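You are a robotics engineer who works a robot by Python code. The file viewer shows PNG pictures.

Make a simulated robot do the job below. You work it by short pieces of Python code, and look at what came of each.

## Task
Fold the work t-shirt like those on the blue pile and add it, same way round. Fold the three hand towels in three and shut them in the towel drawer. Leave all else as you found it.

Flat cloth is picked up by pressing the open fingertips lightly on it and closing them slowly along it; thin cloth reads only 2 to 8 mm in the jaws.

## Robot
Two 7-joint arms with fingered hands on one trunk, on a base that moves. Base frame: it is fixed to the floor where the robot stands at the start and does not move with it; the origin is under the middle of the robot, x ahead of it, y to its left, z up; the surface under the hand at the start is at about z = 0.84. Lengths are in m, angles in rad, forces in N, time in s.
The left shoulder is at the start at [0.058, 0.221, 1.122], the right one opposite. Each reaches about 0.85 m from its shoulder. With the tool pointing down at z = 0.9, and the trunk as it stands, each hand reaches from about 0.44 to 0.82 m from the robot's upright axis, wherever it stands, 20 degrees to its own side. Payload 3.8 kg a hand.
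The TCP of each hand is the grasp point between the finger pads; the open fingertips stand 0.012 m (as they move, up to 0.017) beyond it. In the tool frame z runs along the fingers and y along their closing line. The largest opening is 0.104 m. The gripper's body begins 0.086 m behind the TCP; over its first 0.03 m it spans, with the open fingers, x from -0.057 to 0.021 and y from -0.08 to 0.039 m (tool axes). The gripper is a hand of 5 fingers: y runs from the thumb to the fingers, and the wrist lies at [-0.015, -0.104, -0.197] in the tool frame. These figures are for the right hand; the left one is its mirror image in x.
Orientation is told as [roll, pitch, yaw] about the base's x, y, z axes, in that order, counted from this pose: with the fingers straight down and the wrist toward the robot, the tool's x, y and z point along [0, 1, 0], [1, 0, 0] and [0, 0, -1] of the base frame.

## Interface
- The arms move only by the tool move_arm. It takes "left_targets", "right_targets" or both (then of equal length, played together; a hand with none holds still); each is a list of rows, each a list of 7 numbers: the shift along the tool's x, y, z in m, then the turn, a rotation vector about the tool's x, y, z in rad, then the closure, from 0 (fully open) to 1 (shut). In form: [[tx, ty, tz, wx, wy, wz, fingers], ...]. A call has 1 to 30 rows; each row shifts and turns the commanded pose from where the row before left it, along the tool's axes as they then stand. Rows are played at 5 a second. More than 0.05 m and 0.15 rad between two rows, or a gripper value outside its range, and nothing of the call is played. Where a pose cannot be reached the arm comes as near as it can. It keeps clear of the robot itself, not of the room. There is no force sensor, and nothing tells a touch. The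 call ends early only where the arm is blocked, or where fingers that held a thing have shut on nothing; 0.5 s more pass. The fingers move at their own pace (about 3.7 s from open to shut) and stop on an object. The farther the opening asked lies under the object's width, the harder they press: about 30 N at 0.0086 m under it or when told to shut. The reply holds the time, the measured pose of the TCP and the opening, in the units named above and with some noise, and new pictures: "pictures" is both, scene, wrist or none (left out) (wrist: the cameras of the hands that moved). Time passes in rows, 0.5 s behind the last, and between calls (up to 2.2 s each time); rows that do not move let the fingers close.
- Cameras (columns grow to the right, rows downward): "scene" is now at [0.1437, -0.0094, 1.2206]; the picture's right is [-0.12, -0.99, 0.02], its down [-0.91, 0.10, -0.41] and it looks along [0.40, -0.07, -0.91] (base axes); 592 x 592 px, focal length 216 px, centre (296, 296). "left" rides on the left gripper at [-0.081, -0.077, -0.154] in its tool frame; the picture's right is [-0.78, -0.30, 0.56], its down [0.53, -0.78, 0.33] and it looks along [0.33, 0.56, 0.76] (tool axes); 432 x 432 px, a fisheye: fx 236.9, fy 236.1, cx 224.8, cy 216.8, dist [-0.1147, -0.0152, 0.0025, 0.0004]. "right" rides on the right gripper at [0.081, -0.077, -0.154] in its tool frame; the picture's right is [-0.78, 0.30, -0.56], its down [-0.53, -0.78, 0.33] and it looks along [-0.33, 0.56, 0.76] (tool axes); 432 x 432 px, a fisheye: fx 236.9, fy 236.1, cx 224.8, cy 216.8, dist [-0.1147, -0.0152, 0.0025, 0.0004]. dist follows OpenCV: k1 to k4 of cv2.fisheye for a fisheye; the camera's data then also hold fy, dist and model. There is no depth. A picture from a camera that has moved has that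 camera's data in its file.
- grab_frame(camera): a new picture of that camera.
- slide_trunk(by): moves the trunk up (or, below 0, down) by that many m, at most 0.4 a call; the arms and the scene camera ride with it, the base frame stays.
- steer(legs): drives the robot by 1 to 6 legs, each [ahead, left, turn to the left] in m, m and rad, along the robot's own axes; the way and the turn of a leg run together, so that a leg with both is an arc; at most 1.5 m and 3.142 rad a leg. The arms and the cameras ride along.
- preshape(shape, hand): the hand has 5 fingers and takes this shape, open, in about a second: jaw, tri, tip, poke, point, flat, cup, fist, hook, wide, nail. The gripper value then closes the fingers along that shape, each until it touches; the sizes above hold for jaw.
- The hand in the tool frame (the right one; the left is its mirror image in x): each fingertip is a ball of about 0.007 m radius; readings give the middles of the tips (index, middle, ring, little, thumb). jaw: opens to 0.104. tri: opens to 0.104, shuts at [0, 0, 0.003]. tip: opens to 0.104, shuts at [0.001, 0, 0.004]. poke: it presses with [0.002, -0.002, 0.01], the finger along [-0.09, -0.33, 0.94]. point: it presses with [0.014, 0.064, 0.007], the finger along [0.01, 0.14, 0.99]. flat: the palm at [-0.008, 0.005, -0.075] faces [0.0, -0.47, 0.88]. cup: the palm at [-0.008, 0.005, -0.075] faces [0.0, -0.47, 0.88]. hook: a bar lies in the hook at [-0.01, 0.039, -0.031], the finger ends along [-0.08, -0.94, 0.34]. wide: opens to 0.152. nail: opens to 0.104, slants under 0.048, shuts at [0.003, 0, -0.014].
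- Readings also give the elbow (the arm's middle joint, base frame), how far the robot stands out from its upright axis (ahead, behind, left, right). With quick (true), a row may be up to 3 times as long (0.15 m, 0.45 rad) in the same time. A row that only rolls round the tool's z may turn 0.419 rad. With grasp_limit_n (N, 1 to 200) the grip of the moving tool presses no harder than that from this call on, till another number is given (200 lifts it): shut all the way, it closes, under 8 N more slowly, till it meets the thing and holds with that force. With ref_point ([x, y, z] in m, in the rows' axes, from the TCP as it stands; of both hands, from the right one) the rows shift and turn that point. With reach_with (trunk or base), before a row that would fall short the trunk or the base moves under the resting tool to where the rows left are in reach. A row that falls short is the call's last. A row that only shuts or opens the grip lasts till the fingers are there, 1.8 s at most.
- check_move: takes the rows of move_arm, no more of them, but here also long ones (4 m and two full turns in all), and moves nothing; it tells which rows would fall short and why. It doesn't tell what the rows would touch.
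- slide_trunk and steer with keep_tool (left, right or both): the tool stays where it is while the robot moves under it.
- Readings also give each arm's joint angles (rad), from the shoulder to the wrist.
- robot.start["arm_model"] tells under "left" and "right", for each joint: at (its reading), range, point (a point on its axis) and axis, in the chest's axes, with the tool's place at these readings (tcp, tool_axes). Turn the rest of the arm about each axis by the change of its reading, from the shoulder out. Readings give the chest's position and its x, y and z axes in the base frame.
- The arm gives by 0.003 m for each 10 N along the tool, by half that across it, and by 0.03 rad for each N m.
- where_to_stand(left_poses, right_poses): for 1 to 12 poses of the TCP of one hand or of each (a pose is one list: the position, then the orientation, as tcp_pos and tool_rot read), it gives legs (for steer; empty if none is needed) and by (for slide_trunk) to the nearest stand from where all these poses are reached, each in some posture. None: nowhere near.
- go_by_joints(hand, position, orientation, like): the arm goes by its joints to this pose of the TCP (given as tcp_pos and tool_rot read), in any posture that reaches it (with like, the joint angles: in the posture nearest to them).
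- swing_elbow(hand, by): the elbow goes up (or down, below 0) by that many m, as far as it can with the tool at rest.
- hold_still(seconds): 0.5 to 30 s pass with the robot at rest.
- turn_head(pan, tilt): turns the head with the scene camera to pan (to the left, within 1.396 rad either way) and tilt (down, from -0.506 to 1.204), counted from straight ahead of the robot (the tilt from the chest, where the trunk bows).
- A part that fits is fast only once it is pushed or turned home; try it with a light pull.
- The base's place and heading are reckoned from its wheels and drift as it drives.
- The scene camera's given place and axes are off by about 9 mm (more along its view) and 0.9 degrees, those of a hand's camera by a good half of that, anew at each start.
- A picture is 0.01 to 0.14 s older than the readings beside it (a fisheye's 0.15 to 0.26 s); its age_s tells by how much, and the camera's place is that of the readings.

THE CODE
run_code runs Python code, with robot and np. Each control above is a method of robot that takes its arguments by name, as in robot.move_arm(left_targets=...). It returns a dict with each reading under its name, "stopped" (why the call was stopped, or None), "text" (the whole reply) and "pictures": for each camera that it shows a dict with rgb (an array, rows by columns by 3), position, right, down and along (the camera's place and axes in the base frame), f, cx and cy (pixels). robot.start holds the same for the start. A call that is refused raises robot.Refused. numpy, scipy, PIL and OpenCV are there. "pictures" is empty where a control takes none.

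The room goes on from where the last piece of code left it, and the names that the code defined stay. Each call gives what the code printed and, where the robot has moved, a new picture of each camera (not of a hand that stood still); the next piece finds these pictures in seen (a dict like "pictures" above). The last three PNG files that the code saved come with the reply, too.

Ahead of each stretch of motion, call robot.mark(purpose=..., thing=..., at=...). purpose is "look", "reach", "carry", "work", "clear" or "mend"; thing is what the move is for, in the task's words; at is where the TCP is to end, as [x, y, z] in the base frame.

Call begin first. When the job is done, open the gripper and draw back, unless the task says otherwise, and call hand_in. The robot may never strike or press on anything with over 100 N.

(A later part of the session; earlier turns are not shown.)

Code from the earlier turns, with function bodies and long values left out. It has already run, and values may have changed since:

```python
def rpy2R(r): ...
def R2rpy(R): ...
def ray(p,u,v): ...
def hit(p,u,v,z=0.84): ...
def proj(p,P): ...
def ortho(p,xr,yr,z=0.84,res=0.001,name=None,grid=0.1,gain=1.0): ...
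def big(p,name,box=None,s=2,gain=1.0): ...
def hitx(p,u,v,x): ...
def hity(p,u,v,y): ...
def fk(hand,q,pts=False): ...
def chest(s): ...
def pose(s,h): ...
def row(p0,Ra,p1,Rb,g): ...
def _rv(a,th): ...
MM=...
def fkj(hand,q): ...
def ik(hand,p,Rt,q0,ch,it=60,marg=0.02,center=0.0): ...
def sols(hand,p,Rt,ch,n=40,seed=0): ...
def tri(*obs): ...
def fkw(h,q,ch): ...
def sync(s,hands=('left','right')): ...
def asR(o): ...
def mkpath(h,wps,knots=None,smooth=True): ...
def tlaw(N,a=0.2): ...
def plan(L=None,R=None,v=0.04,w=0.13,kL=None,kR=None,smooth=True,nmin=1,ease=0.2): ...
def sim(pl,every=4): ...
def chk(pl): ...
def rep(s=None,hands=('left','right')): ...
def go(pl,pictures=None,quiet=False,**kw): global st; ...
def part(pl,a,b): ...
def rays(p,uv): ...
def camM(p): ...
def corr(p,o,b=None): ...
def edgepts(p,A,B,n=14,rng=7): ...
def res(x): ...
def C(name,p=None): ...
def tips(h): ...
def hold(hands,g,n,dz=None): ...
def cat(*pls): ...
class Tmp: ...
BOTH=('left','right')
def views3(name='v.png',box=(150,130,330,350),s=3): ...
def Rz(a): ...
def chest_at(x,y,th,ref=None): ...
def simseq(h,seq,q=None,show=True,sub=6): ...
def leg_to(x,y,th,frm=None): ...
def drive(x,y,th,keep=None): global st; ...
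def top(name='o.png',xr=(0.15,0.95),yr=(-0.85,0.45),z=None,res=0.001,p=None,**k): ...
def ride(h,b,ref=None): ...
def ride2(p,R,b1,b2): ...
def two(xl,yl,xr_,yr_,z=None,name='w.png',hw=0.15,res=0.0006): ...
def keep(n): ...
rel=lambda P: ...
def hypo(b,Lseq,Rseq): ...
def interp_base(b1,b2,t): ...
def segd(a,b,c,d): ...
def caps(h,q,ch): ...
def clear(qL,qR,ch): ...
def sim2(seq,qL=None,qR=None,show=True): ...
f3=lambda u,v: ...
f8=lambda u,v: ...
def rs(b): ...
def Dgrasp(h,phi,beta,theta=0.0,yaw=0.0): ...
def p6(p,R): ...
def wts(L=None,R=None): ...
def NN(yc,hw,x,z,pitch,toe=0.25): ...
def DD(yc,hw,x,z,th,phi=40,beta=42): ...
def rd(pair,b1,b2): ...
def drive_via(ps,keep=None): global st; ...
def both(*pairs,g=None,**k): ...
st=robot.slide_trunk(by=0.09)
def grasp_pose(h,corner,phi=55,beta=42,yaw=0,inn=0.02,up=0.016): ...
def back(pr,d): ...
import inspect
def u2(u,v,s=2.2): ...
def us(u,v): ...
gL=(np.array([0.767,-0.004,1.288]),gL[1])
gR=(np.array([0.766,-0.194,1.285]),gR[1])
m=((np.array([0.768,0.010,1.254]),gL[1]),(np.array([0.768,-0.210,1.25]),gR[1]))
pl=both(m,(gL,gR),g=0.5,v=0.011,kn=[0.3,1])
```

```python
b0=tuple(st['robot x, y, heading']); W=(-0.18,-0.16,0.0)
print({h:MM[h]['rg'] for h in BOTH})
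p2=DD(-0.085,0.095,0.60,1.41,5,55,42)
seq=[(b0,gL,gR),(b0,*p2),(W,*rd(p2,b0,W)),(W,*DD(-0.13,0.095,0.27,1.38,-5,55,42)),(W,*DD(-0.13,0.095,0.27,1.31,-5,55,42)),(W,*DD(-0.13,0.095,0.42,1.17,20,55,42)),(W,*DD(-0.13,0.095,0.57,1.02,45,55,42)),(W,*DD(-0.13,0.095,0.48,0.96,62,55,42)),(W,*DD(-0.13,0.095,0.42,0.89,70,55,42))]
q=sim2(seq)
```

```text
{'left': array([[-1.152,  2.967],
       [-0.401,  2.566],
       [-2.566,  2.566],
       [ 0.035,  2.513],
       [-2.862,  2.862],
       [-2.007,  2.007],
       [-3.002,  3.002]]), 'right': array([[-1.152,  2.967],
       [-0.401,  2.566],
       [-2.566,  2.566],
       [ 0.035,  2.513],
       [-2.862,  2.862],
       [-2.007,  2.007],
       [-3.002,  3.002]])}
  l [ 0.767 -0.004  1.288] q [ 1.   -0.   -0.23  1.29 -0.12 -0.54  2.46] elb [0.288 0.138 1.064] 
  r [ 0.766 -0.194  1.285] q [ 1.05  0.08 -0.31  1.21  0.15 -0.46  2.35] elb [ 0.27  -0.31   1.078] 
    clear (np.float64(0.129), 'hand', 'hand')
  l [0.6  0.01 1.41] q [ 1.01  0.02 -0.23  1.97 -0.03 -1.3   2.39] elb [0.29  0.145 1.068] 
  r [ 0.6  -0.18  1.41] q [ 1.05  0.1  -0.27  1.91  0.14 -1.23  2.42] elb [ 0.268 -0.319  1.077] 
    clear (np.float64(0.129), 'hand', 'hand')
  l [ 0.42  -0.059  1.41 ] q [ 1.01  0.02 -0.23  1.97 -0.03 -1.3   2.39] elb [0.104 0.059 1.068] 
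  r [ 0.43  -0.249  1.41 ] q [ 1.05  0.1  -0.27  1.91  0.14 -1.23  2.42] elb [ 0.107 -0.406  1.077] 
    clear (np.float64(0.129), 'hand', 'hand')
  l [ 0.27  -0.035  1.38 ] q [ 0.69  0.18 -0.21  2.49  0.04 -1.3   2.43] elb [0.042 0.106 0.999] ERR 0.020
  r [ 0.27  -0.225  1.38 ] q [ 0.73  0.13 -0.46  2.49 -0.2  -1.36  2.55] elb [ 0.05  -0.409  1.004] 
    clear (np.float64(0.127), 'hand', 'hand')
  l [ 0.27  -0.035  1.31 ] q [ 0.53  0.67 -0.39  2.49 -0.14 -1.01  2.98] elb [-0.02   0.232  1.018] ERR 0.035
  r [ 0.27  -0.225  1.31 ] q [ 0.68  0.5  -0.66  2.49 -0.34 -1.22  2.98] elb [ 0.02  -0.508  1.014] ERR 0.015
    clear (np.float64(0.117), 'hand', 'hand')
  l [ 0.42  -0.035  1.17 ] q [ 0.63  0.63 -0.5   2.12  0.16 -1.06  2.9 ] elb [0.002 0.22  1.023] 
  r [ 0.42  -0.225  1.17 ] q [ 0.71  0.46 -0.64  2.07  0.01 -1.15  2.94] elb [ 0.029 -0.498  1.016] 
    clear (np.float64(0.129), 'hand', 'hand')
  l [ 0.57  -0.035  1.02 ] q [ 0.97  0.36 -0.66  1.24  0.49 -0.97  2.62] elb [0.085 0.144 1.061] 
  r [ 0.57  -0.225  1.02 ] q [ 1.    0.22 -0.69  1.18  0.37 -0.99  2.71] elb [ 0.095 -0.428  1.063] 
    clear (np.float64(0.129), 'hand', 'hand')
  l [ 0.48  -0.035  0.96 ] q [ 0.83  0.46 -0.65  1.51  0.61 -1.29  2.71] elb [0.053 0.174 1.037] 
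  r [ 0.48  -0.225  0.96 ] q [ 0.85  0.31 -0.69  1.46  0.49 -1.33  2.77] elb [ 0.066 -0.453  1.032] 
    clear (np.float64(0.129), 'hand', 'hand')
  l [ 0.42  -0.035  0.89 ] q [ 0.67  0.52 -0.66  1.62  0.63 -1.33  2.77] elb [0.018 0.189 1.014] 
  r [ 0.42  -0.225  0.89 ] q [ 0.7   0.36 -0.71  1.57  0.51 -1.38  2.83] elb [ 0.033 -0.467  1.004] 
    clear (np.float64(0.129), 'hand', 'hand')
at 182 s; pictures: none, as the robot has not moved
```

```python
W=(-0.20,-0.16,0.0)
p2=DD(-0.066,0.095,0.50,1.40,3,55,42)
p2=rd(DD(-0.135,0.095,0.305,1.40,3,55,42),W,b0); print(p2)
seq=[(b0,gL,gR),(b0,*p2),(W,*rd(p2,b0,W)),(W,*DD(-0.135,0.095,0.31,1.29,3,55,42)),(W,*DD(-0.135,0.095,0.45,1.15,25,55,42)),(W,*DD(-0.135,0.095,0.62,1.02,45,55,42)),(W,*DD(-0.135,0.095,0.53,0.96,62,55,42)),(W,*DD(-0.135,0.095,0.48,0.89,70,55,42))]
q=sim2(seq)
pl=both((([0.66,0.012,1.335],Dgrasp('left',55,42,0,-0.02)),([0.655,-0.178,1.335],Dgrasp('right',55,42,0,-0.02))),p2,g=1.0,v=0.025)
sim(pl); chk(pl)
```

```text
((array([0.506, 0.034, 1.4  ]), array([[-0.074,  0.751,  0.657],
       [-0.57 ,  0.508, -0.645],
       [-0.818, -0.422,  0.391]])), (array([ 0.496, -0.156,  1.4  ]), array([[ 0.012,  0.691,  0.722],
       [-0.575, -0.586,  0.571],
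       [ 0.818, -0.422,  0.391]])))
  l [ 0.767 -0.004  1.288] q [ 1.   -0.   -0.23  1.29 -0.12 -0.54  2.46] elb [0.288 0.138 1.064] 
  r [ 0.766 -0.194  1.285] q [ 1.05  0.08 -0.31  1.21  0.15 -0.46  2.35] elb [ 0.27  -0.31   1.078] 
    clear (np.float64(0.129), 'hand', 'hand')
  l [0.506 0.034 1.4  ] q [ 0.87  0.11 -0.19  2.34  0.08 -1.47  2.39] elb [0.268 0.173 1.035] 
  r [ 0.496 -0.156  1.4  ] q [ 0.9   0.01 -0.34  2.29 -0.09 -1.47  2.44] elb [ 0.247 -0.288  1.04 ] 
    clear (np.float64(0.129), 'hand', 'hand')
  l [ 0.305 -0.04   1.4  ] q [ 0.87  0.11 -0.19  2.34  0.08 -1.47  2.39] elb [0.06  0.086 1.035] 
  r [ 0.305 -0.23   1.4  ] q [ 0.9   0.01 -0.34  2.29 -0.09 -1.47  2.44] elb [ 0.064 -0.375  1.04 ] 
    clear (np.float64(0.129), 'hand', 'hand')
  l [ 0.31 -0.04  1.29] q [ 0.44  0.17 -0.21  2.44 -0.   -1.14  2.42] elb [-0.038  0.104  0.958] 
  r [ 0.31 -0.23  1.29] q [ 0.51  0.13 -0.41  2.38 -0.19 -1.17  2.53] elb [-0.023 -0.408  0.965] 
    clear (np.float64(0.129), 'hand', 'hand')
  l [ 0.45 -0.04  1.15] q [ 0.58  0.14 -0.22  1.9   0.12 -1.11  2.4 ] elb [-0.004  0.095  0.977] 
  r [ 0.45 -0.23  1.15] q [ 0.62  0.09 -0.35  1.86 -0.   -1.12  2.51] elb [ 0.006 -0.399  0.983] 
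    clear (np.float64(0.129), 'hand', 'hand')
  l [ 0.62 -0.04  1.02] q [ 1.18  0.   -0.23  0.61  0.28 -0.8   2.23] elb [0.105 0.053 1.112] 
  r [ 0.62 -0.23  1.02] q [ 1.25 -0.09 -0.3   0.48  0.22 -0.74  2.34] elb [ 0.109 -0.348  1.132] 
    clear (np.float64(0.129), 'hand', 'hand')
  l [ 0.53 -0.04  0.96] q [ 0.91  0.06 -0.24  1.09  0.28 -1.28  2.34] elb [0.066 0.07  1.042] 
  r [ 0.53 -0.23  0.96] q [ 0.94 -0.02 -0.31  1.03  0.23 -1.25  2.43] elb [ 0.071 -0.369  1.05 ] 
    clear (np.float64(0.129), 'hand', 'hand')
  l [ 0.48 -0.04  0.89] q [ 0.75  0.08 -0.24  1.19  0.28 -1.36  2.36] elb [0.037 0.074 1.009] 
  r [ 0.48 -0.23  0.89] q [ 0.79 -0.   -0.32  1.14  0.24 -1.34  2.45] elb [ 0.043 -0.373  1.015] 
    clear (np.float64(0.129), 'hand', 'hand')
left 14 rows
  3 [0.7   0.006 1.318] q [ 0.88  0.06 -0.24  1.65 -0.06 -0.76  2.43] elb [0.269 0.155 1.036] wr [0.491 0.063 1.261] 
  7 [0.616 0.018 1.354] q [ 0.81  0.1  -0.23  2.   -0.01 -1.04  2.4 ] elb [0.256 0.168 1.021] wr [0.407 0.078 1.3  ] 
  11 [0.532 0.03  1.389] q [ 0.84  0.11 -0.2   2.27  0.06 -1.36  2.39] elb [0.262 0.173 1.027] wr [0.323 0.094 1.342] 
  13 [0.506 0.034 1.4  ] q [ 0.87  0.11 -0.19  2.34  0.08 -1.47  2.39] elb [0.268 0.172 1.035] wr [0.297 0.1   1.355] 
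right 14 rows
  3 [ 0.697 -0.184  1.317] q [ 0.92  0.08 -0.28  1.59  0.06 -0.71  2.39] elb [ 0.249 -0.31   1.045] wr [ 0.487 -0.236  1.26 ] 
  7 [ 0.61  -0.172  1.354] q [ 0.84  0.06 -0.29  1.95 -0.01 -1.01  2.42] elb [ 0.235 -0.306  1.027] wr [ 0.398 -0.22   1.3  ] 
  11 [ 0.522 -0.159  1.39 ] q [ 0.87  0.02 -0.32  2.22 -0.07 -1.36  2.44] elb [ 0.241 -0.293  1.032] wr [ 0.308 -0.204  1.342] 
  13 [ 0.496 -0.156  1.4  ] q [ 0.9   0.   -0.34  2.29 -0.09 -1.47  2.44] elb [ 0.247 -0.287  1.039] wr [ 0.281 -0.198  1.355] 
CHECK: every row is in reach
at 183 s; pictures: scene
```

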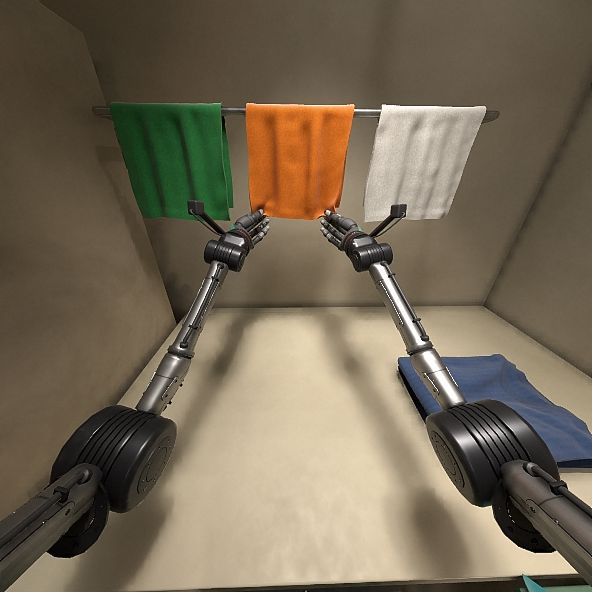

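```python
W=(-0.20,-0.135,0.0); YC=-0.125
p2=rd(DD(YC,0.095,0.305,1.40,3,55,42),W,b0)
robot.mark(purpose='carry',thing='orange hand towel',at=[0.305,YC+0.095,1.40])
pl=both((([0.655,0.006,1.312],Dgrasp('left',55,42,1,-0.02)),([0.652,-0.184,1.312],Dgrasp('right',55,42,1,-0.02))),p2,g=1.0,v=0.025)
go(pl,pictures='both')
```

```text
t 186.2 stopped None base [-0.0048, -0.0586, -0.054] chest [-0.0138, -0.0592, 1.2196] out [0.53, 0.35, 0.36, 0.34]
  left [0.5039, 0.0194, 1.4016] [-2.018, 0.429, 0.592] w 0.0016 elb [0.2738, 0.1951, 1.0459] q [0.913, 0.195, -0.272, 2.33, 0.087, -1.468, 2.508] dev [-0.001  0.     0.002]
  right [0.4943, -0.1709, 1.4003] [2.02, 0.435, -0.706] w 0.0 elb [0.2492, -0.34, 1.0519] q [0.946, 0.188, -0.361, 2.306, 0.03, -1.475, 2.576] dev [-0.001 -0.     0.   ]
at 186 s; pictures: scene, right, left
```

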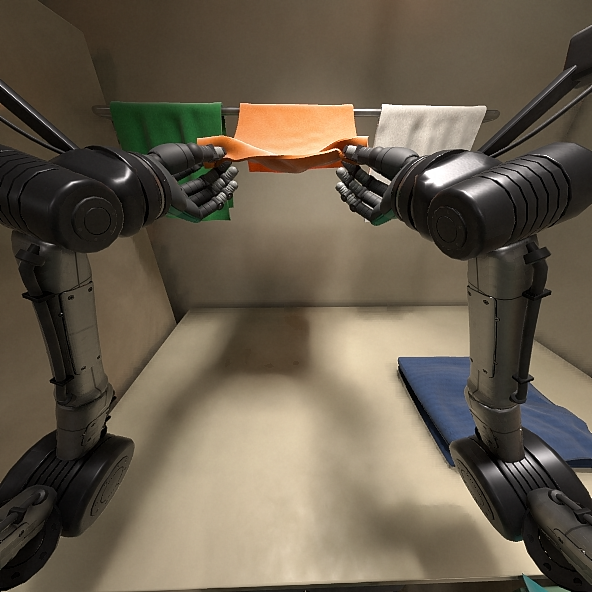

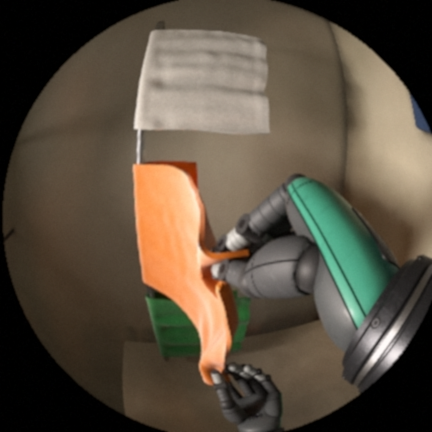

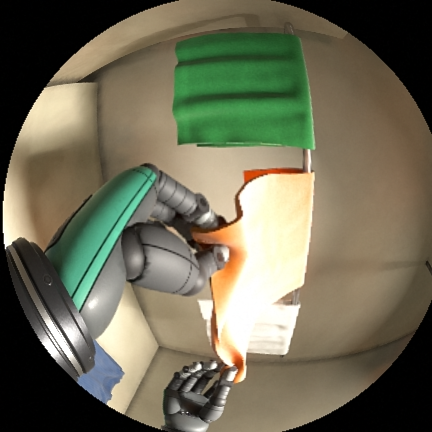

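```python
drive(*W)
st2=st
pp={c:robot.grab_frame(camera=c)['pictures'][c] for c in ('left','right')}
big(pp['left'],'l.png',s=1.6); big(pp['right'],'r.png',s=1.6)
```

```text
t 190.7 stopped None base [-0.2008, -0.1392, -0.002] chest [-0.2096, -0.1358, 1.2194] out [0.53, 0.36, 0.34, 0.34]
  left [0.3034, -0.0286, 1.4011] [-2.017, 0.431, 0.647] w 0.0016 elb [0.0631, 0.134, 1.0461] q [0.913, 0.195, -0.272, 2.33, 0.087, -1.466, 2.508] dev [-0.202 -0.048  0.001]
  right [0.3041, -0.2193, 1.3999] [2.017, 0.435, -0.649] w 0.0 elb [0.0682, -0.4022, 1.0519] q [0.946, 0.19, -0.361, 2.306, 0.03, -1.473, 2.576] dev [-0.191 -0.049 -0.   ]
at 191 s; pictures: scene, right, left, l.png, r.png
```

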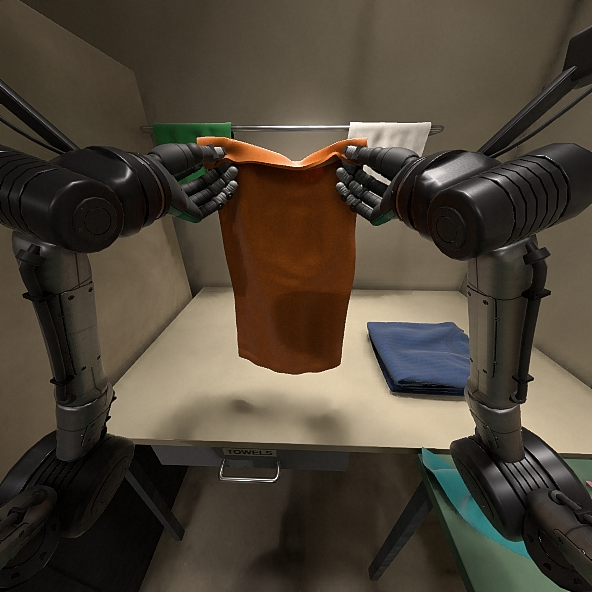

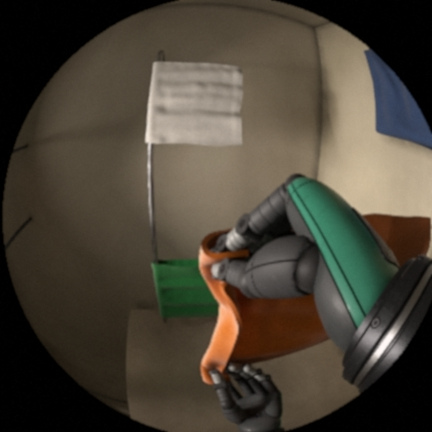

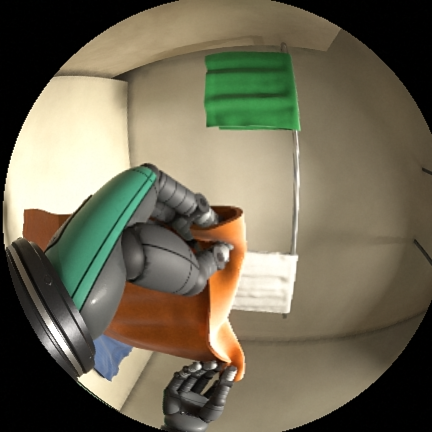

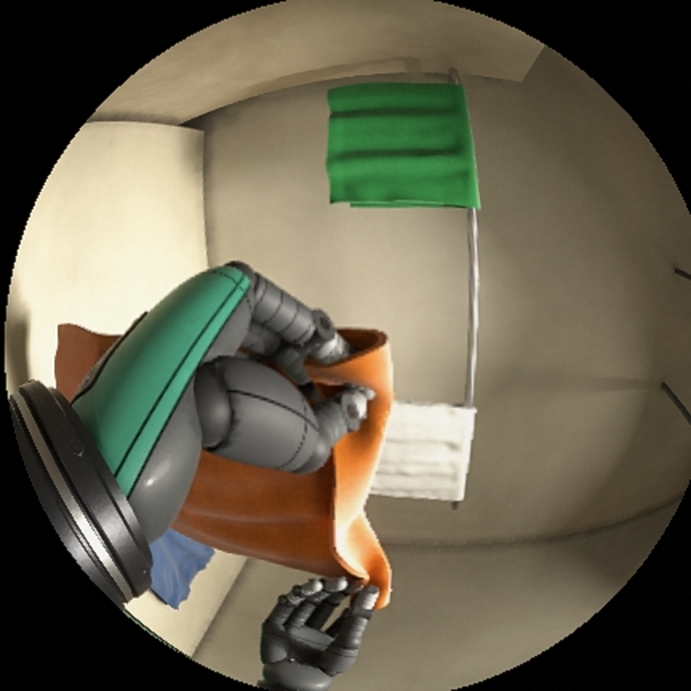

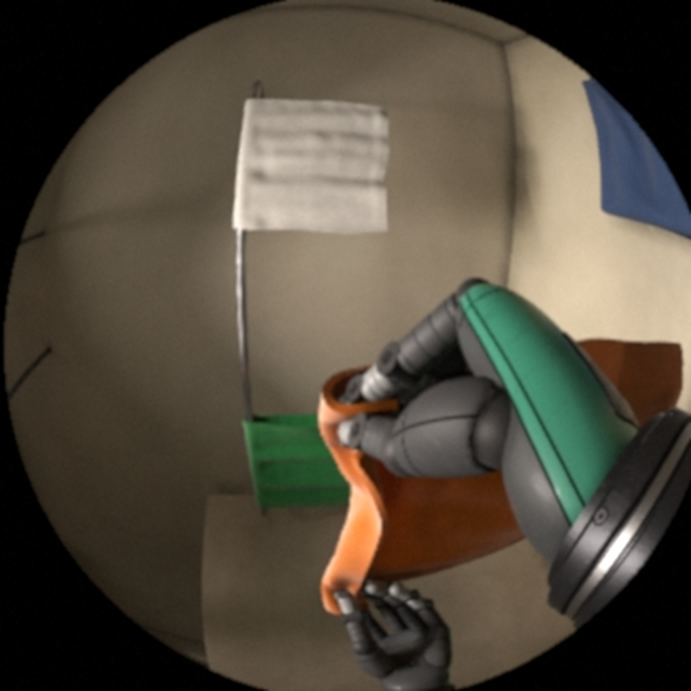

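```python
ps=robot.grab_frame(camera='scene')['pictures']['scene']
cl,cr,cs=C('left',pp['left']),C('right',pp['right']),C('scene',ps)
big(ps,'s.png',box=(180,110,400,420),s=3.5)
print(tri((cl,*u2(58,325,1.6)),(cs,239,357)), tri((cr,*u2(682,345,1.6)),(cs,341,366)))
print(hitx(cs,295,374,0.33), hitx(cs,297,165,0.30))
print([hit(cs,u,v,0.842).round(3) for u,v in ((135,442),(300,447),(420,451),(367,322),(392,394))])
```

```text
(array([0.385, 0.008, 0.946]), np.float64(0.0157)) (array([ 0.331, -0.244,  0.964]), np.float64(0.0083))
[ 0.33  -0.136  0.927] [ 0.3   -0.139  1.386]
[array([0.206, 0.225, 0.842]), array([ 0.2  , -0.15 ,  0.842]), array([ 0.196, -0.415,  0.842]), array([ 0.683, -0.433,  0.842]), array([ 0.339, -0.407,  0.842])]
at 193 s; pictures: s.png
```

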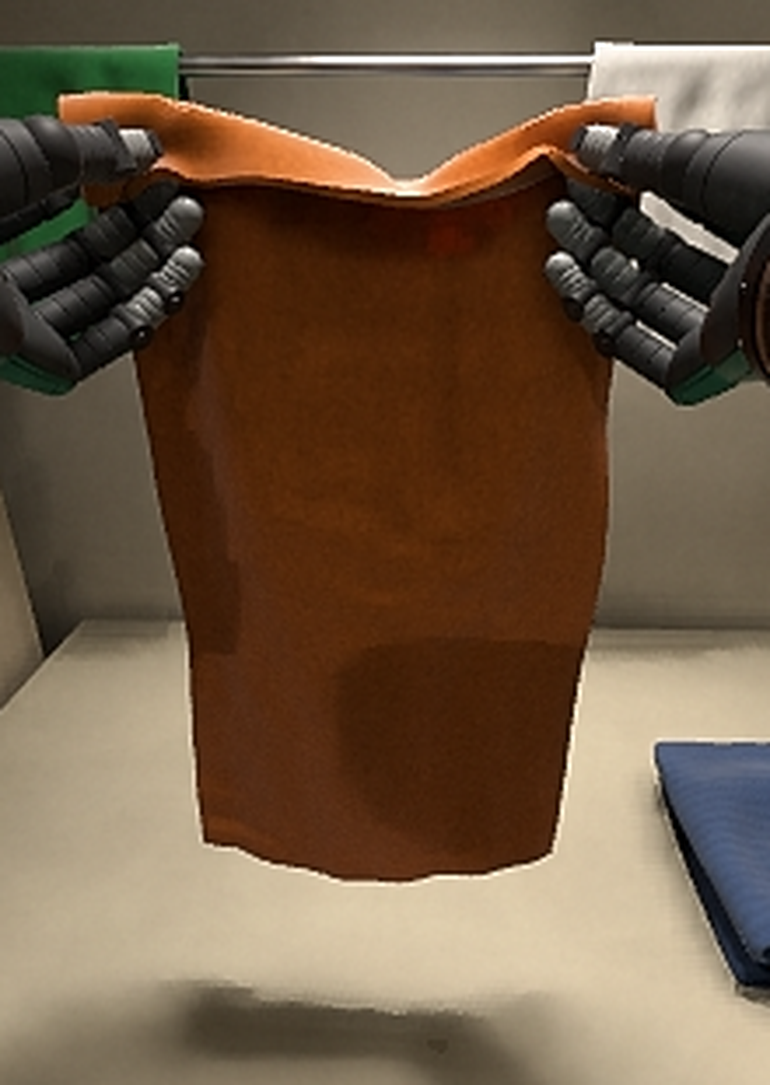

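```python
pp={c:robot.grab_frame(camera=c)['pictures'][c] for c in ('scene','left','right')}
big(pp['left'],'l.png',box=(0,170,140,370),s=4); big(pp['right'],'r.png',box=(292,170,432,370),s=4); big(pp['scene'],'s.png',box=(200,280,400,420),s=4)
```

```text
at 195 s; pictures: l.png, r.png, s.png
```

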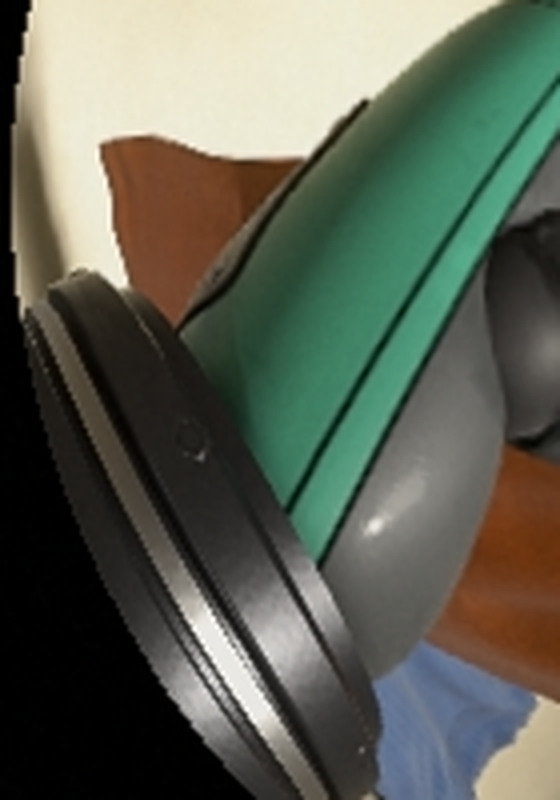

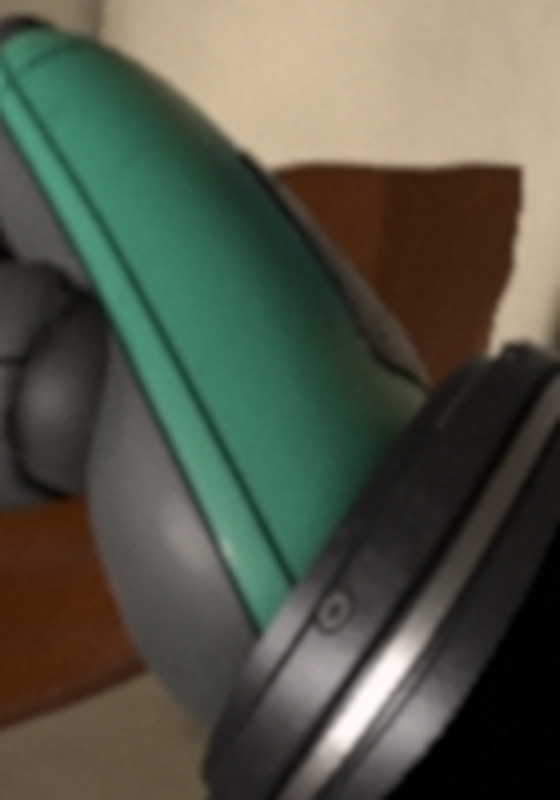

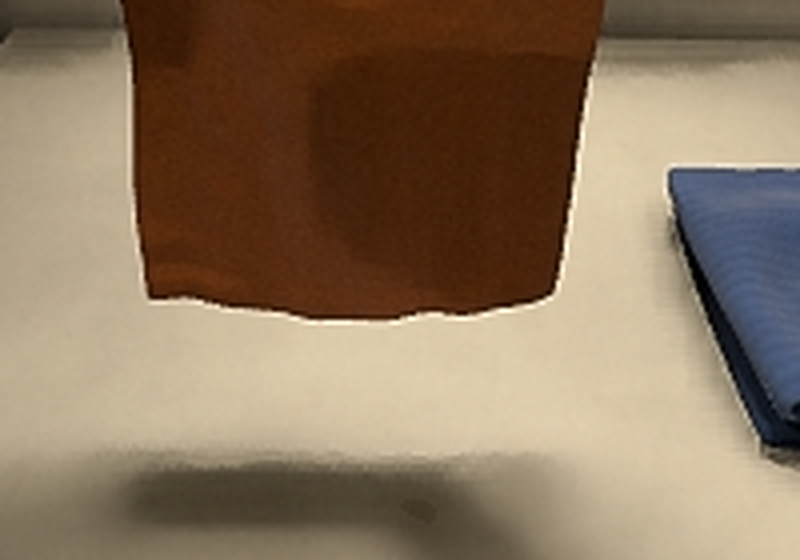

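```python
cl,cr,cs=C('left',pp['left']),C('right',pp['right']),C('scene',pp['scene'])
def uc(u,v,box,s): return (u+0.5)/s-0.5+box[0],(v+0.5)/s-0.5+box[1]
print(tri((cl,*uc(100,146,(0,170),4)),(cs,*uc(149,298,(200,280),4))), tri((cr,*uc(522,168,(292,170),4)),(cs,*uc(554,294,(200,280),4))))
import time
a=[]
for i in range(3):
    r=robot.grab_frame(camera='scene'); p=r['pictures']['scene']['rgb'].astype(int)
    m=(p[...,0]>1.8*p[...,1])&(p[...,0]>40); m[:300]=0; m[:,:200]=0; m[:,400:]=0; m[420:]=0
    print(r.get('time'),[np.nonzero(m[:,c])[0].max() for c in (245,290,330)])
```

```text
(array([0.339, 0.009, 0.984]), np.float64(0.0006)) (array([ 0.343, -0.244,  0.988]), np.float64(0.0003))
None [np.int64(354), np.int64(359), np.int64(355)]
None [np.int64(354), np.int64(359), np.int64(355)]
None [np.int64(354), np.int64(359), np.int64(355)]
at 196 s; pictures: none, as the robot has not moved
```

```python
print([hit(cs,u,v,0.85).round(3) for u,v in ((422,448),(424,462),(470,505),(525,555),(460,530),(520,590))])
YC=-0.123
pl=both(DD(YC,0.098,0.305,1.33,3,55,42),DD(YC,0.099,0.325,1.265,6,55,42),DD(YC,0.099,0.39,1.195,18,55,42),DD(YC,0.099,0.49,1.105,34,55,42),DD(YC,0.099,0.585,1.025,46,55,42),g=1.0,v=0.022)
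sim(pl,3); chk(pl)
```

```text
[array([ 0.198, -0.418,  0.85 ]), array([ 0.171, -0.409,  0.85 ]), array([ 0.104, -0.458,  0.85 ]), array([ 0.045, -0.504,  0.85 ]), array([ 0.072, -0.419,  0.85 ]), array([ 0.012, -0.466,  0.85 ])]
left 27 rows
  2 [ 0.304 -0.027  1.368] q [ 0.78  0.22 -0.28  2.38  0.06 -1.39  2.52] elb [0.039 0.142 1.018] wr [0.092 0.028 1.322] 
  5 [ 0.308 -0.025  1.309] q [ 0.57  0.27 -0.28  2.42 -0.   -1.23  2.55] elb [-0.011  0.154  0.98 ] wr [0.096 0.03  1.266] 
  8 [ 0.332 -0.024  1.253] q [ 0.45  0.29 -0.29  2.36 -0.02 -1.11  2.57] elb [-0.04   0.16   0.964] wr [0.117 0.03  1.223] 
  11 [ 0.376 -0.024  1.208] q [ 0.49  0.27 -0.3   2.21  0.05 -1.14  2.56] elb [-0.028  0.156  0.969] wr [0.159 0.03  1.21 ] 
  14 [ 0.421 -0.024  1.166] q [ 0.57  0.25 -0.31  2.02  0.11 -1.15  2.54] elb [-0.01   0.149  0.979] wr [0.206 0.03  1.197] 
  17 [ 0.467 -0.024  1.125] q [ 0.66  0.22 -0.32  1.8   0.17 -1.15  2.51] elb [0.013 0.14  0.993] wr [0.259 0.03  1.183] 
  20 [ 0.514 -0.024  1.084] q [ 0.78  0.18 -0.33  1.53  0.22 -1.11  2.47] elb [0.038 0.128 1.014] wr [0.313 0.03  1.166] 
  23 [ 0.56  -0.024  1.046] q [ 0.92  0.12 -0.34  1.2   0.27 -1.04  2.41] elb [0.066 0.111 1.044] wr [0.368 0.03  1.148] 
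  26 [ 0.585 -0.024  1.025] q [ 1.02  0.08 -0.34  0.97  0.3  -0.97  2.37] elb [0.084 0.099 1.069] wr [0.399 0.03  1.137] 
right 27 rows
  2 [ 0.304 -0.22   1.367] q [ 0.83  0.22 -0.38  2.35 -0.   -1.4   2.6 ] elb [ 0.046 -0.412  1.026] wr [ 0.092 -0.275  1.322] 
  5 [ 0.308 -0.221  1.308] q [ 0.62  0.28 -0.4   2.4  -0.08 -1.25  2.64] elb [ 0.    -0.428  0.989] wr [ 0.096 -0.276  1.265] 
  8 [ 0.333 -0.222  1.252] q [ 0.51  0.31 -0.4   2.34 -0.1  -1.14  2.67] elb [-0.026 -0.435  0.973] wr [ 0.118 -0.276  1.223] 
  11 [ 0.377 -0.222  1.208] q [ 0.55  0.29 -0.4   2.18 -0.02 -1.16  2.66] elb [-0.016 -0.431  0.978] wr [ 0.159 -0.276  1.21 ] 
  14 [ 0.422 -0.222  1.165] q [ 0.62  0.27 -0.41  2.    0.06 -1.16  2.64] elb [-0.    -0.423  0.987] wr [ 0.207 -0.276  1.197] 
  17 [ 0.468 -0.222  1.124] q [ 0.7   0.23 -0.41  1.78  0.14 -1.15  2.61] elb [ 0.021 -0.412  1.001] wr [ 0.259 -0.276  1.183] 
  20 [ 0.514 -0.222  1.084] q [ 0.81  0.18 -0.42  1.51  0.2  -1.11  2.56] elb [ 0.044 -0.398  1.021] wr [ 0.314 -0.276  1.166] 
  23 [ 0.56  -0.222  1.046] q [ 0.95  0.11 -0.43  1.18  0.26 -1.03  2.5 ] elb [ 0.071 -0.378  1.051] wr [ 0.368 -0.276  1.148] 
  26 [ 0.585 -0.222  1.025] q [ 1.05  0.06 -0.43  0.94  0.3  -0.96  2.45] elb [ 0.087 -0.364  1.076] wr [ 0.399 -0.276  1.137] 
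CHECK: every row is in reach
at 196 s; pictures: scene
```

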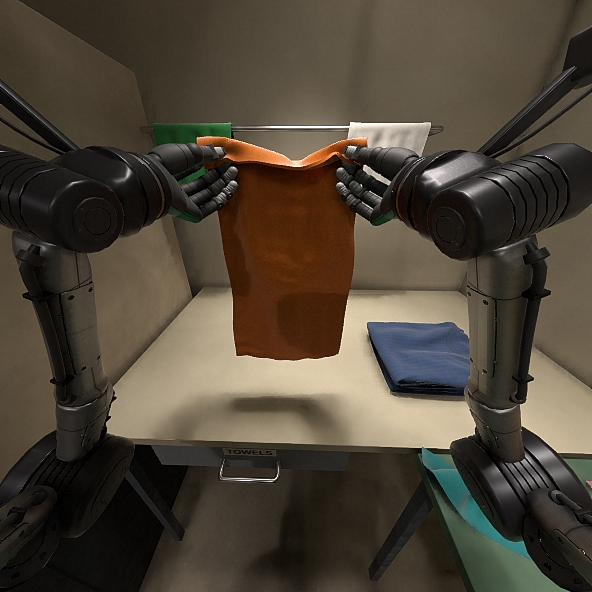

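```python
pl=both(DD(YC,0.098,0.298,1.34,14,55,42),DD(YC,0.099,0.315,1.275,25,55,42),DD(YC,0.099,0.385,1.20,34,55,42),DD(YC,0.099,0.485,1.11,42,55,42),DD(YC,0.099,0.58,1.03,48,55,42),g=1.0,v=0.022)
sim(pl,3); chk(pl)
```

```text
left 27 rows
  2 [ 0.299 -0.026  1.371] q [ 0.87  0.2  -0.27  2.37  0.11 -1.56  2.52] elb [0.056 0.135 1.035] wr [0.083 0.028 1.346] 
  5 [ 0.302 -0.024  1.313] q [ 0.79  0.2  -0.26  2.39  0.15 -1.68  2.54] elb [0.041 0.135 1.018] wr [0.085 0.03  1.327] 
  8 [ 0.326 -0.024  1.257] q [ 0.72  0.2  -0.26  2.33  0.18 -1.69  2.54] elb [0.026 0.135 1.004] wr [0.114 0.03  1.304] 
  11 [ 0.371 -0.024  1.213] q [ 0.7   0.19 -0.26  2.17  0.19 -1.6   2.52] elb [0.022 0.134 1.   ] wr [0.164 0.03  1.279] 
  14 [ 0.416 -0.024  1.171] q [ 0.71  0.18 -0.27  1.98  0.21 -1.5   2.5 ] elb [0.025 0.13  1.001] wr [0.215 0.03  1.251] 
  17 [ 0.462 -0.024  1.13 ] q [ 0.75  0.16 -0.27  1.77  0.22 -1.39  2.47] elb [0.034 0.124 1.009] wr [0.266 0.03  1.222] 
  20 [ 0.509 -0.024  1.089] q [ 0.82  0.13 -0.28  1.51  0.24 -1.27  2.43] elb [0.049 0.115 1.023] wr [0.319 0.03  1.193] 
  23 [ 0.555 -0.024  1.051] q [ 0.94  0.09 -0.29  1.2   0.26 -1.14  2.38] elb [0.07  0.102 1.048] wr [0.37  0.03  1.164] 
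  26 [ 0.58  -0.024  1.03 ] q [ 1.02  0.06 -0.29  0.99  0.27 -1.04  2.34] elb [0.084 0.093 1.07 ] wr [0.398 0.03  1.148] 
right 27 rows
  2 [ 0.299 -0.22   1.37 ] q [ 0.91  0.19 -0.36  2.35  0.05 -1.57  2.58] elb [ 0.062 -0.402  1.043] wr [ 0.083 -0.275  1.346] 
  5 [ 0.302 -0.222  1.312] q [ 0.83  0.19 -0.36  2.37  0.09 -1.69  2.6 ] elb [ 0.048 -0.402  1.025] wr [ 0.086 -0.276  1.327] 
  8 [ 0.326 -0.222  1.257] q [ 0.76  0.19 -0.35  2.3   0.13 -1.69  2.61] elb [ 0.033 -0.402  1.01 ] wr [ 0.114 -0.276  1.304] 
  11 [ 0.371 -0.222  1.213] q [ 0.73  0.19 -0.35  2.14  0.16 -1.6   2.59] elb [ 0.029 -0.401  1.006] wr [ 0.165 -0.276  1.279] 
  14 [ 0.417 -0.222  1.17 ] q [ 0.74  0.17 -0.35  1.96  0.18 -1.5   2.57] elb [ 0.031 -0.398  1.007] wr [ 0.215 -0.276  1.251] 
  17 [ 0.463 -0.222  1.129] q [ 0.78  0.15 -0.35  1.75  0.2  -1.39  2.54] elb [ 0.039 -0.391  1.014] wr [ 0.267 -0.276  1.222] 
  20 [ 0.509 -0.222  1.089] q [ 0.85  0.12 -0.35  1.49  0.22 -1.27  2.5 ] elb [ 0.054 -0.381  1.028] wr [ 0.319 -0.276  1.193] 
  23 [ 0.555 -0.222  1.051] q [ 0.96  0.07 -0.36  1.18  0.24 -1.13  2.45] elb [ 0.073 -0.367  1.053] wr [ 0.37  -0.276  1.164] 
  26 [ 0.58  -0.222  1.03 ] q [ 1.05  0.03 -0.36  0.96  0.26 -1.03  2.41] elb [ 0.087 -0.357  1.075] wr [ 0.398 -0.276  1.148] 
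CHECK: every row is in reach
at 196 s; pictures: scene
```

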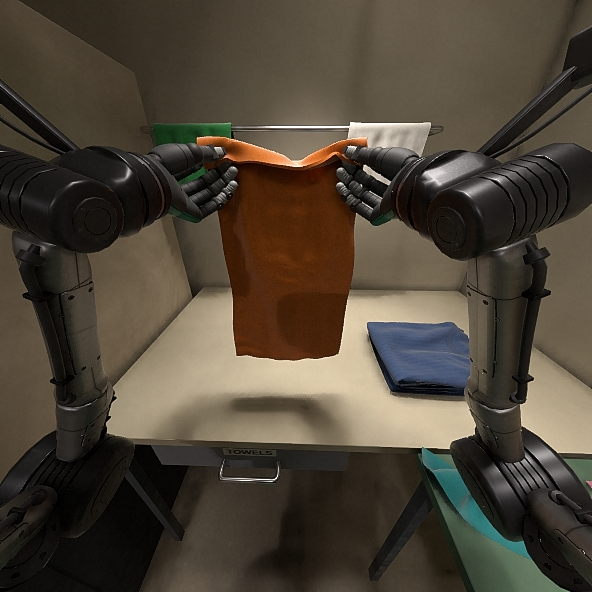

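```python
robot.mark(purpose='work',thing='orange hand towel',at=[0.58,YC+0.099,1.03])
go(pl,pictures='both'); keep('o_lay')
top('o.png',(0.15,0.8),(-0.5,0.2),res=0.0008,grid=0.05)
```

```text
t 202.1 stopped None base [-0.2006, -0.1391, -0.002] chest [-0.2099, -0.1359, 1.2197] out [0.8, 0.36, 0.34, 0.34]
  left [0.5796, -0.0239, 1.0312] [-1.202, 0.939, 1.201] w 0.0012 elb [0.0851, 0.1061, 1.074] q [1.04, 0.112, -0.393, 0.993, 0.342, -1.03, 2.402] dev [-0.     0.     0.001]
  right [0.5796, -0.2219, 1.0312] [1.211, 0.942, -1.19] w 0.0 elb [0.087, -0.3621, 1.0769] q [1.051, 0.054, -0.393, 0.962, 0.293, -1.018, 2.428] dev [-0.     0.     0.001]
at 202 s; pictures: scene, right, left, o.png
```

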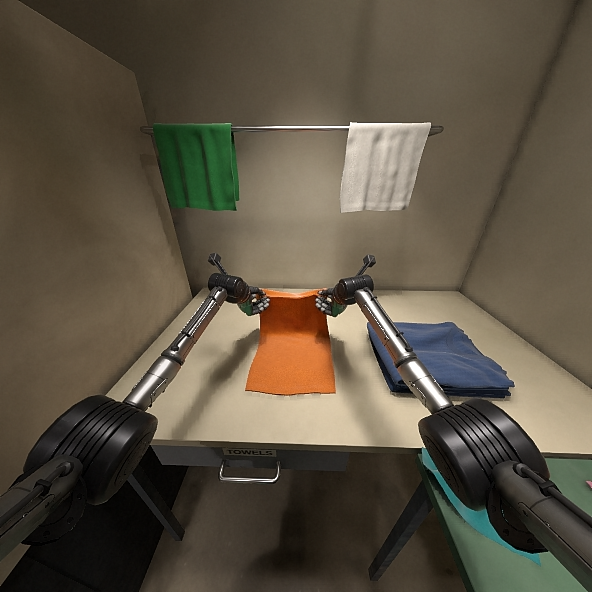

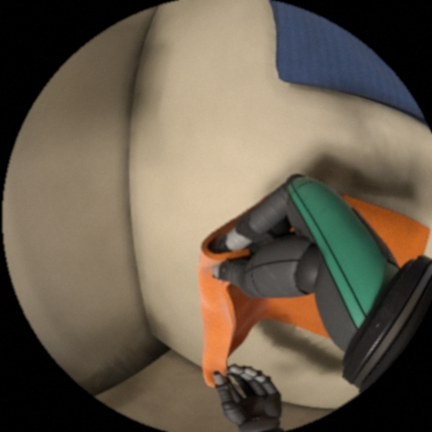

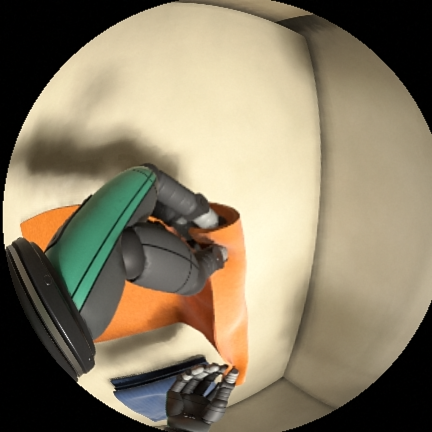

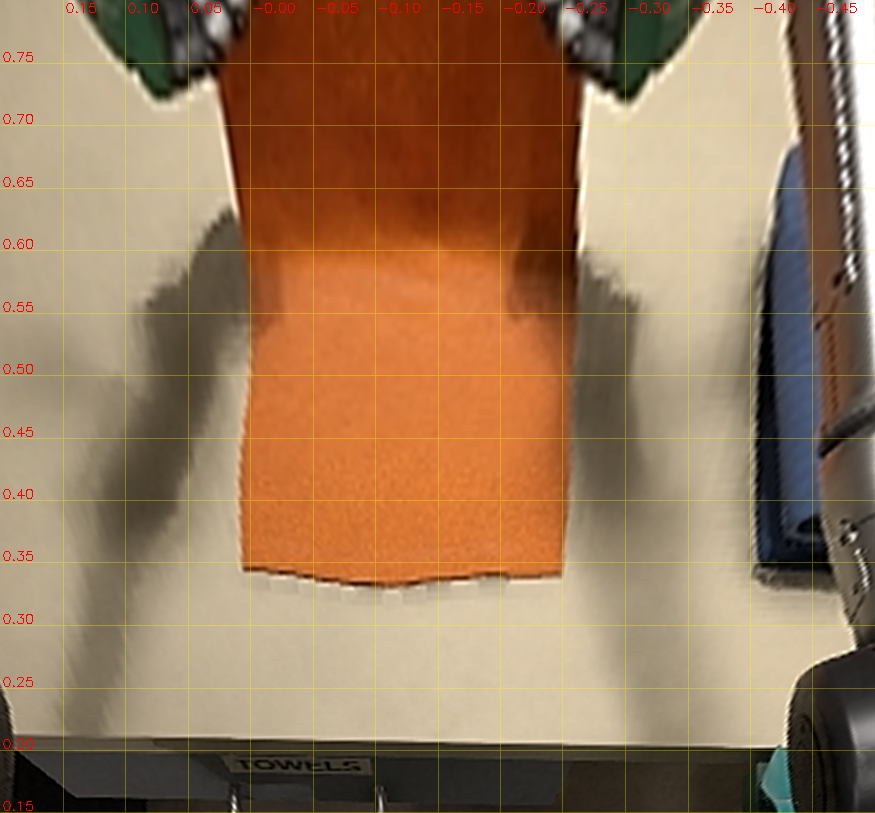

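```python
pl=both(DD(YC,0.099,0.603,0.99,55,55,42),DD(YC,0.099,0.587,0.94,65,55,42),DD(YC,0.099,0.535,0.895,72,55,42),g=1.0,v=0.016)
sim(pl,2); chk(pl)
def handpts(h,pr,g):
    s=1 if h=='right' else -1; o=0.052*(1-g)
    P=np.array([[0.006,0.007+o,0.004],[-0.011,0.007+o,0.004],[-0.028,0.008+o,0],[-0.043,0.01+o*0.92,-0.015],[0,-0.008-o,0.003],[-0.048,0.035+o*0.4,-0.05],[0.012,0.04+o*0.4,-0.04],[-0.05,0.03,-0.086],[0.081,-0.077,-0.154],[-0.015,-0.104,-0.197]])*[s,1,1]
    return np.array(pr[0])+P@asR(pr[1]).T
print(handpts('right',DD(YC,0.099,0.535,0.895,72,55,42)[1],1.0).round(3)); print(handpts('right',DD(YC,0.099,0.535,0.895,72,55,42)[1],0.75).round(3))
```

```text
left 13 rows
  1 [ 0.594 -0.024  1.014] q [ 1.13  0.07 -0.39  0.79  0.37 -0.98  2.36] elb [0.098 0.094 1.097] wr [0.418 0.03  1.14 ] 
  3 [ 0.603 -0.024  0.988] q [ 1.26  0.01 -0.38  0.48  0.41 -0.91  2.28] elb [0.111 0.075 1.134] wr [0.438 0.03  1.128] 
  5 [ 0.597 -0.024  0.961] q [ 1.39 -0.05 -0.36  0.19  0.45 -0.86  2.21] elb [0.119 0.059 1.17 ] wr [0.442 0.03  1.116] ERR 0.003
  7 [ 0.585 -0.024  0.936] q [ 1.33 -0.03 -0.43  0.28  0.49 -0.96  2.26] elb [0.115 0.065 1.151] wr [0.439 0.03  1.104] ERR 0.007
  9 [ 0.566 -0.024  0.915] q [ 1.35 -0.05 -0.42  0.19  0.51 -0.96  2.23] elb [0.116 0.059 1.158] wr [0.438 0.03  1.091] 
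  11 [ 0.542 -0.024  0.899] q [ 1.39 -0.08 -0.41  0.05  0.53 -0.95  2.2 ] elb [0.118 0.051 1.171] wr [0.434 0.03  1.079] ERR 0.010
  12 [ 0.535 -0.024  0.895] q [ 1.39 -0.08 -0.41  0.05  0.53 -0.96  2.19] elb [0.118 0.051 1.17 ] wr [0.433 0.03  1.077] ERR 0.014
right 13 rows
  1 [ 0.594 -0.222  1.014] q [ 1.14  0.01 -0.39  0.75  0.32 -0.97  2.39] elb [ 0.099 -0.35   1.101] wr [ 0.418 -0.276  1.14 ] 
  3 [ 0.603 -0.222  0.988] q [ 1.31 -0.06 -0.37  0.39  0.37 -0.87  2.31] elb [ 0.113 -0.33   1.146] wr [ 0.438 -0.276  1.128] 
  5 [ 0.597 -0.222  0.961] q [ 1.34 -0.08 -0.39  0.28  0.41 -0.89  2.29] elb [ 0.115 -0.324  1.157] wr [ 0.438 -0.276  1.116] ERR 0.007
  7 [ 0.585 -0.222  0.936] q [ 1.31 -0.03 -0.61  0.34  0.6  -0.97  2.35] elb [ 0.113 -0.332  1.144] wr [ 0.434 -0.275  1.103] ERR 0.012
  9 [ 0.566 -0.222  0.915] q [ 1.36 -0.07 -0.66  0.19  0.7  -0.94  2.31] elb [ 0.115 -0.319  1.158] wr [ 0.434 -0.277  1.091] ERR 0.004
  11 [ 0.542 -0.222  0.899] q [ 1.4  -0.12 -0.64  0.05  0.72 -0.93  2.25] elb [ 0.115 -0.306  1.169] wr [ 0.43  -0.276  1.08 ] ERR 0.007
  12 [ 0.535 -0.222  0.895] q [ 1.39 -0.12 -0.65  0.05  0.73 -0.94  2.26] elb [ 0.114 -0.306  1.168] wr [ 0.429 -0.275  1.077] ERR 0.011
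CHECK: left hand would fall short: row 6, 8 (row 6: the arm is stretched; short by 0.006 m and 0.017 rad; another posture of the arm reaches the last pose; with reach_with the robot looks for a place from which the rows are in reach)
right hand would fall short: row 6, 7 (row 6: the arm is stretched; short by 0.006 m and 0.017 rad; another posture of the arm reaches the last pose; with reach_with the robot looks for a place from which the rows are in reach)
[[ 0.541 -0.227  0.889]
 [ 0.528 -0.217  0.884]
 [ 0.512 -0.21   0.881]
 [ 0.491 -0.212  0.883]
 [ 0.538 -0.216  0.9  ]
 [ 0.462 -0.244  0.879]
 [ 0.514 -0.275  0.885]
 [ 0.439 -0.262  0.901]
 [ 0.514 -0.32   1.057]
 [ 0.417 -0.276  1.076]]
[[ 0.539 -0.234  0.878]
 [ 0.526 -0.224  0.874]
 [ 0.51  -0.217  0.871]
 [ 0.489 -0.219  0.874]
 [ 0.54  -0.209  0.911]
 [ 0.462 -0.247  0.875]
 [ 0.514 -0.278  0.881]
 [ 0.439 -0.262  0.901]
 [ 0.514 -0.32   1.057]
 [ 0.417 -0.276  1.076]]
at 203 s; pictures: scene
```

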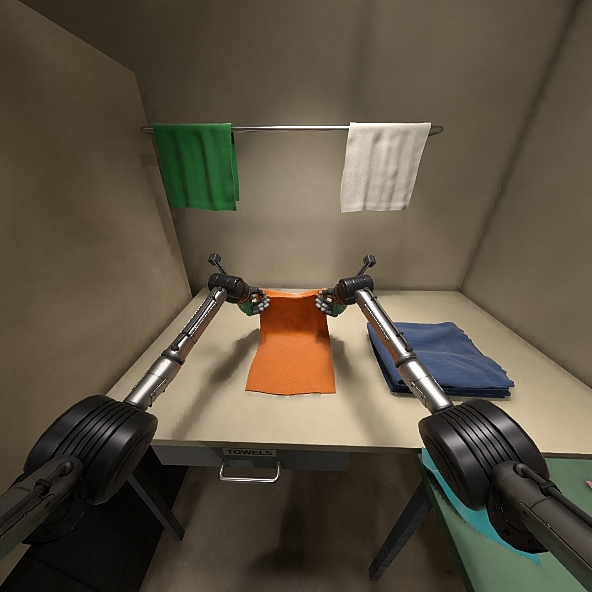

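```python
for bx in (-0.09,):
    W2=(bx,-0.135,0.0)
    seq=[(W2,*DD(YC,0.099,0.58,1.03,48,55,42)),(W2,*DD(YC,0.099,0.603,0.99,55,55,42)),(W2,*DD(YC,0.099,0.535,0.892,72,55,42)),(W2,*DD(YC,0.14,0.50,0.905,75,55,42)),(W2,*DD(YC,0.17,0.48,0.96,90,55,42)),(W2,*NN(YC,0.16,0.42,0.94,0,-0.5)),(W2,*NN(YC,0.09,0.365,0.87,0,0.4)),(W2,*NN(YC,0.09,0.48,0.98,0,0.4)),(W2,*NN(YC,0.09,0.63,0.885,0.15,0.4)),(W2,*NN(YC,0.09,0.66,0.95,0.0,0.4))]
    q=sim2(seq)
```

```text
l [ 0.58  -0.024  1.03 ] q [ 0.69  0.25 -0.39  1.64  0.29 -1.28  2.56] elb [0.129 0.149 1.   ] 
  r [ 0.58  -0.222  1.03 ] q [ 0.7   0.2  -0.39  1.63  0.24 -1.29  2.56] elb [ 0.131 -0.398  0.998] 
    clear (np.float64(0.137), 'hand', 'hand')
  l [ 0.603 -0.024  0.99 ] q [ 0.77  0.2  -0.4   1.43  0.34 -1.28  2.52] elb [0.147 0.137 1.014] 
  r [ 0.603 -0.222  0.99 ] q [ 0.78  0.15 -0.4   1.42  0.29 -1.29  2.52] elb [ 0.149 -0.386  1.013] 
    clear (np.float64(0.137), 'hand', 'hand')
  l [ 0.535 -0.024  0.892] q [ 0.64  0.22 -0.4   1.47  0.4  -1.46  2.55] elb [0.118 0.141 0.989] 
  r [ 0.535 -0.222  0.892] q [ 0.64  0.17 -0.4   1.45  0.35 -1.47  2.55] elb [ 0.12  -0.39   0.987] 
    clear (np.float64(0.137), 'hand', 'hand')
  l [0.5   0.017 0.905] q [ 0.56  0.31 -0.33  1.63  0.48 -1.59  2.53] elb [0.097 0.17  0.982] 
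  r [ 0.5   -0.263  0.905] q [ 0.56  0.26 -0.33  1.63  0.43 -1.6   2.54] elb [ 0.099 -0.418  0.979] 
    clear (np.float64(0.219), 'hand', 'hand')
  l [0.48  0.047 0.96 ] q [ 0.76  0.32 -0.27  1.55  0.62 -1.97  2.54] elb [0.14  0.173 1.019] 
  r [ 0.48  -0.293  0.96 ] q [ 0.76  0.26 -0.27  1.55  0.57 -1.99  2.54] elb [ 0.142 -0.421  1.015] 
    clear (np.float64(0.279), 'hand', 'hand')
  l [0.42  0.037 0.94 ] q [ 0.89  0.69 -0.94  1.94  0.41 -1.74  1.35] elb [0.127 0.256 1.064] 
  r [ 0.42  -0.283  0.94 ] q [ 0.9   0.64 -0.96  1.93  0.39 -1.77  1.37] elb [ 0.135 -0.507  1.061] 
    clear (np.float64(0.04), 'cam', 'cam')
  l [ 0.365 -0.033  0.87 ] q [ 0.78  0.86 -1.08  2.05  0.59 -1.12  0.73] elb [0.088 0.293 1.066] 
  r [ 0.365 -0.213  0.87 ] q [ 0.8   0.81 -1.11  2.04  0.57 -1.15  0.76] elb [ 0.098 -0.545  1.06 ] 
    clear (np.float64(0.027), 'cam', 'cam')
  l [ 0.48  -0.033  0.98 ] q [ 1.1   0.65 -0.99  1.69  0.88 -1.25  0.47] elb [0.161 0.246 1.103] 
  r [ 0.48  -0.213  0.98 ] q [ 1.11  0.61 -1.    1.68  0.85 -1.26  0.5 ] elb [ 0.168 -0.499  1.102] 
    clear (np.float64(0.027), 'cam', 'cam')
  l [ 0.63  -0.033  0.885] q [ 1.41  0.11 -1.47  0.45  1.44 -0.9  -0.07] elb [0.226 0.093 1.151] ERR 0.031
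  r [ 0.63  -0.213  0.885] q [ 1.44  0.13 -1.6   0.52  1.52 -0.86  0.01] elb [ 0.228 -0.36   1.157] ERR 0.032
    clear (np.float64(0.01), 'cam', 'cam')
  l [ 0.66  -0.033  0.95 ] q [ 1.54  0.1  -1.67  0.39  1.73 -0.79 -0.15] elb [0.232 0.09  1.183] ERR 0.020
  r [ 0.66  -0.213  0.95 ] q [ 1.55  0.09 -1.71  0.43  1.73 -0.78 -0.09] elb [ 0.232 -0.351  1.184] ERR 0.024
    clear (np.float64(0.033), 'cam', 'cam')
at 203 s; pictures: none, as the robot has not moved
```

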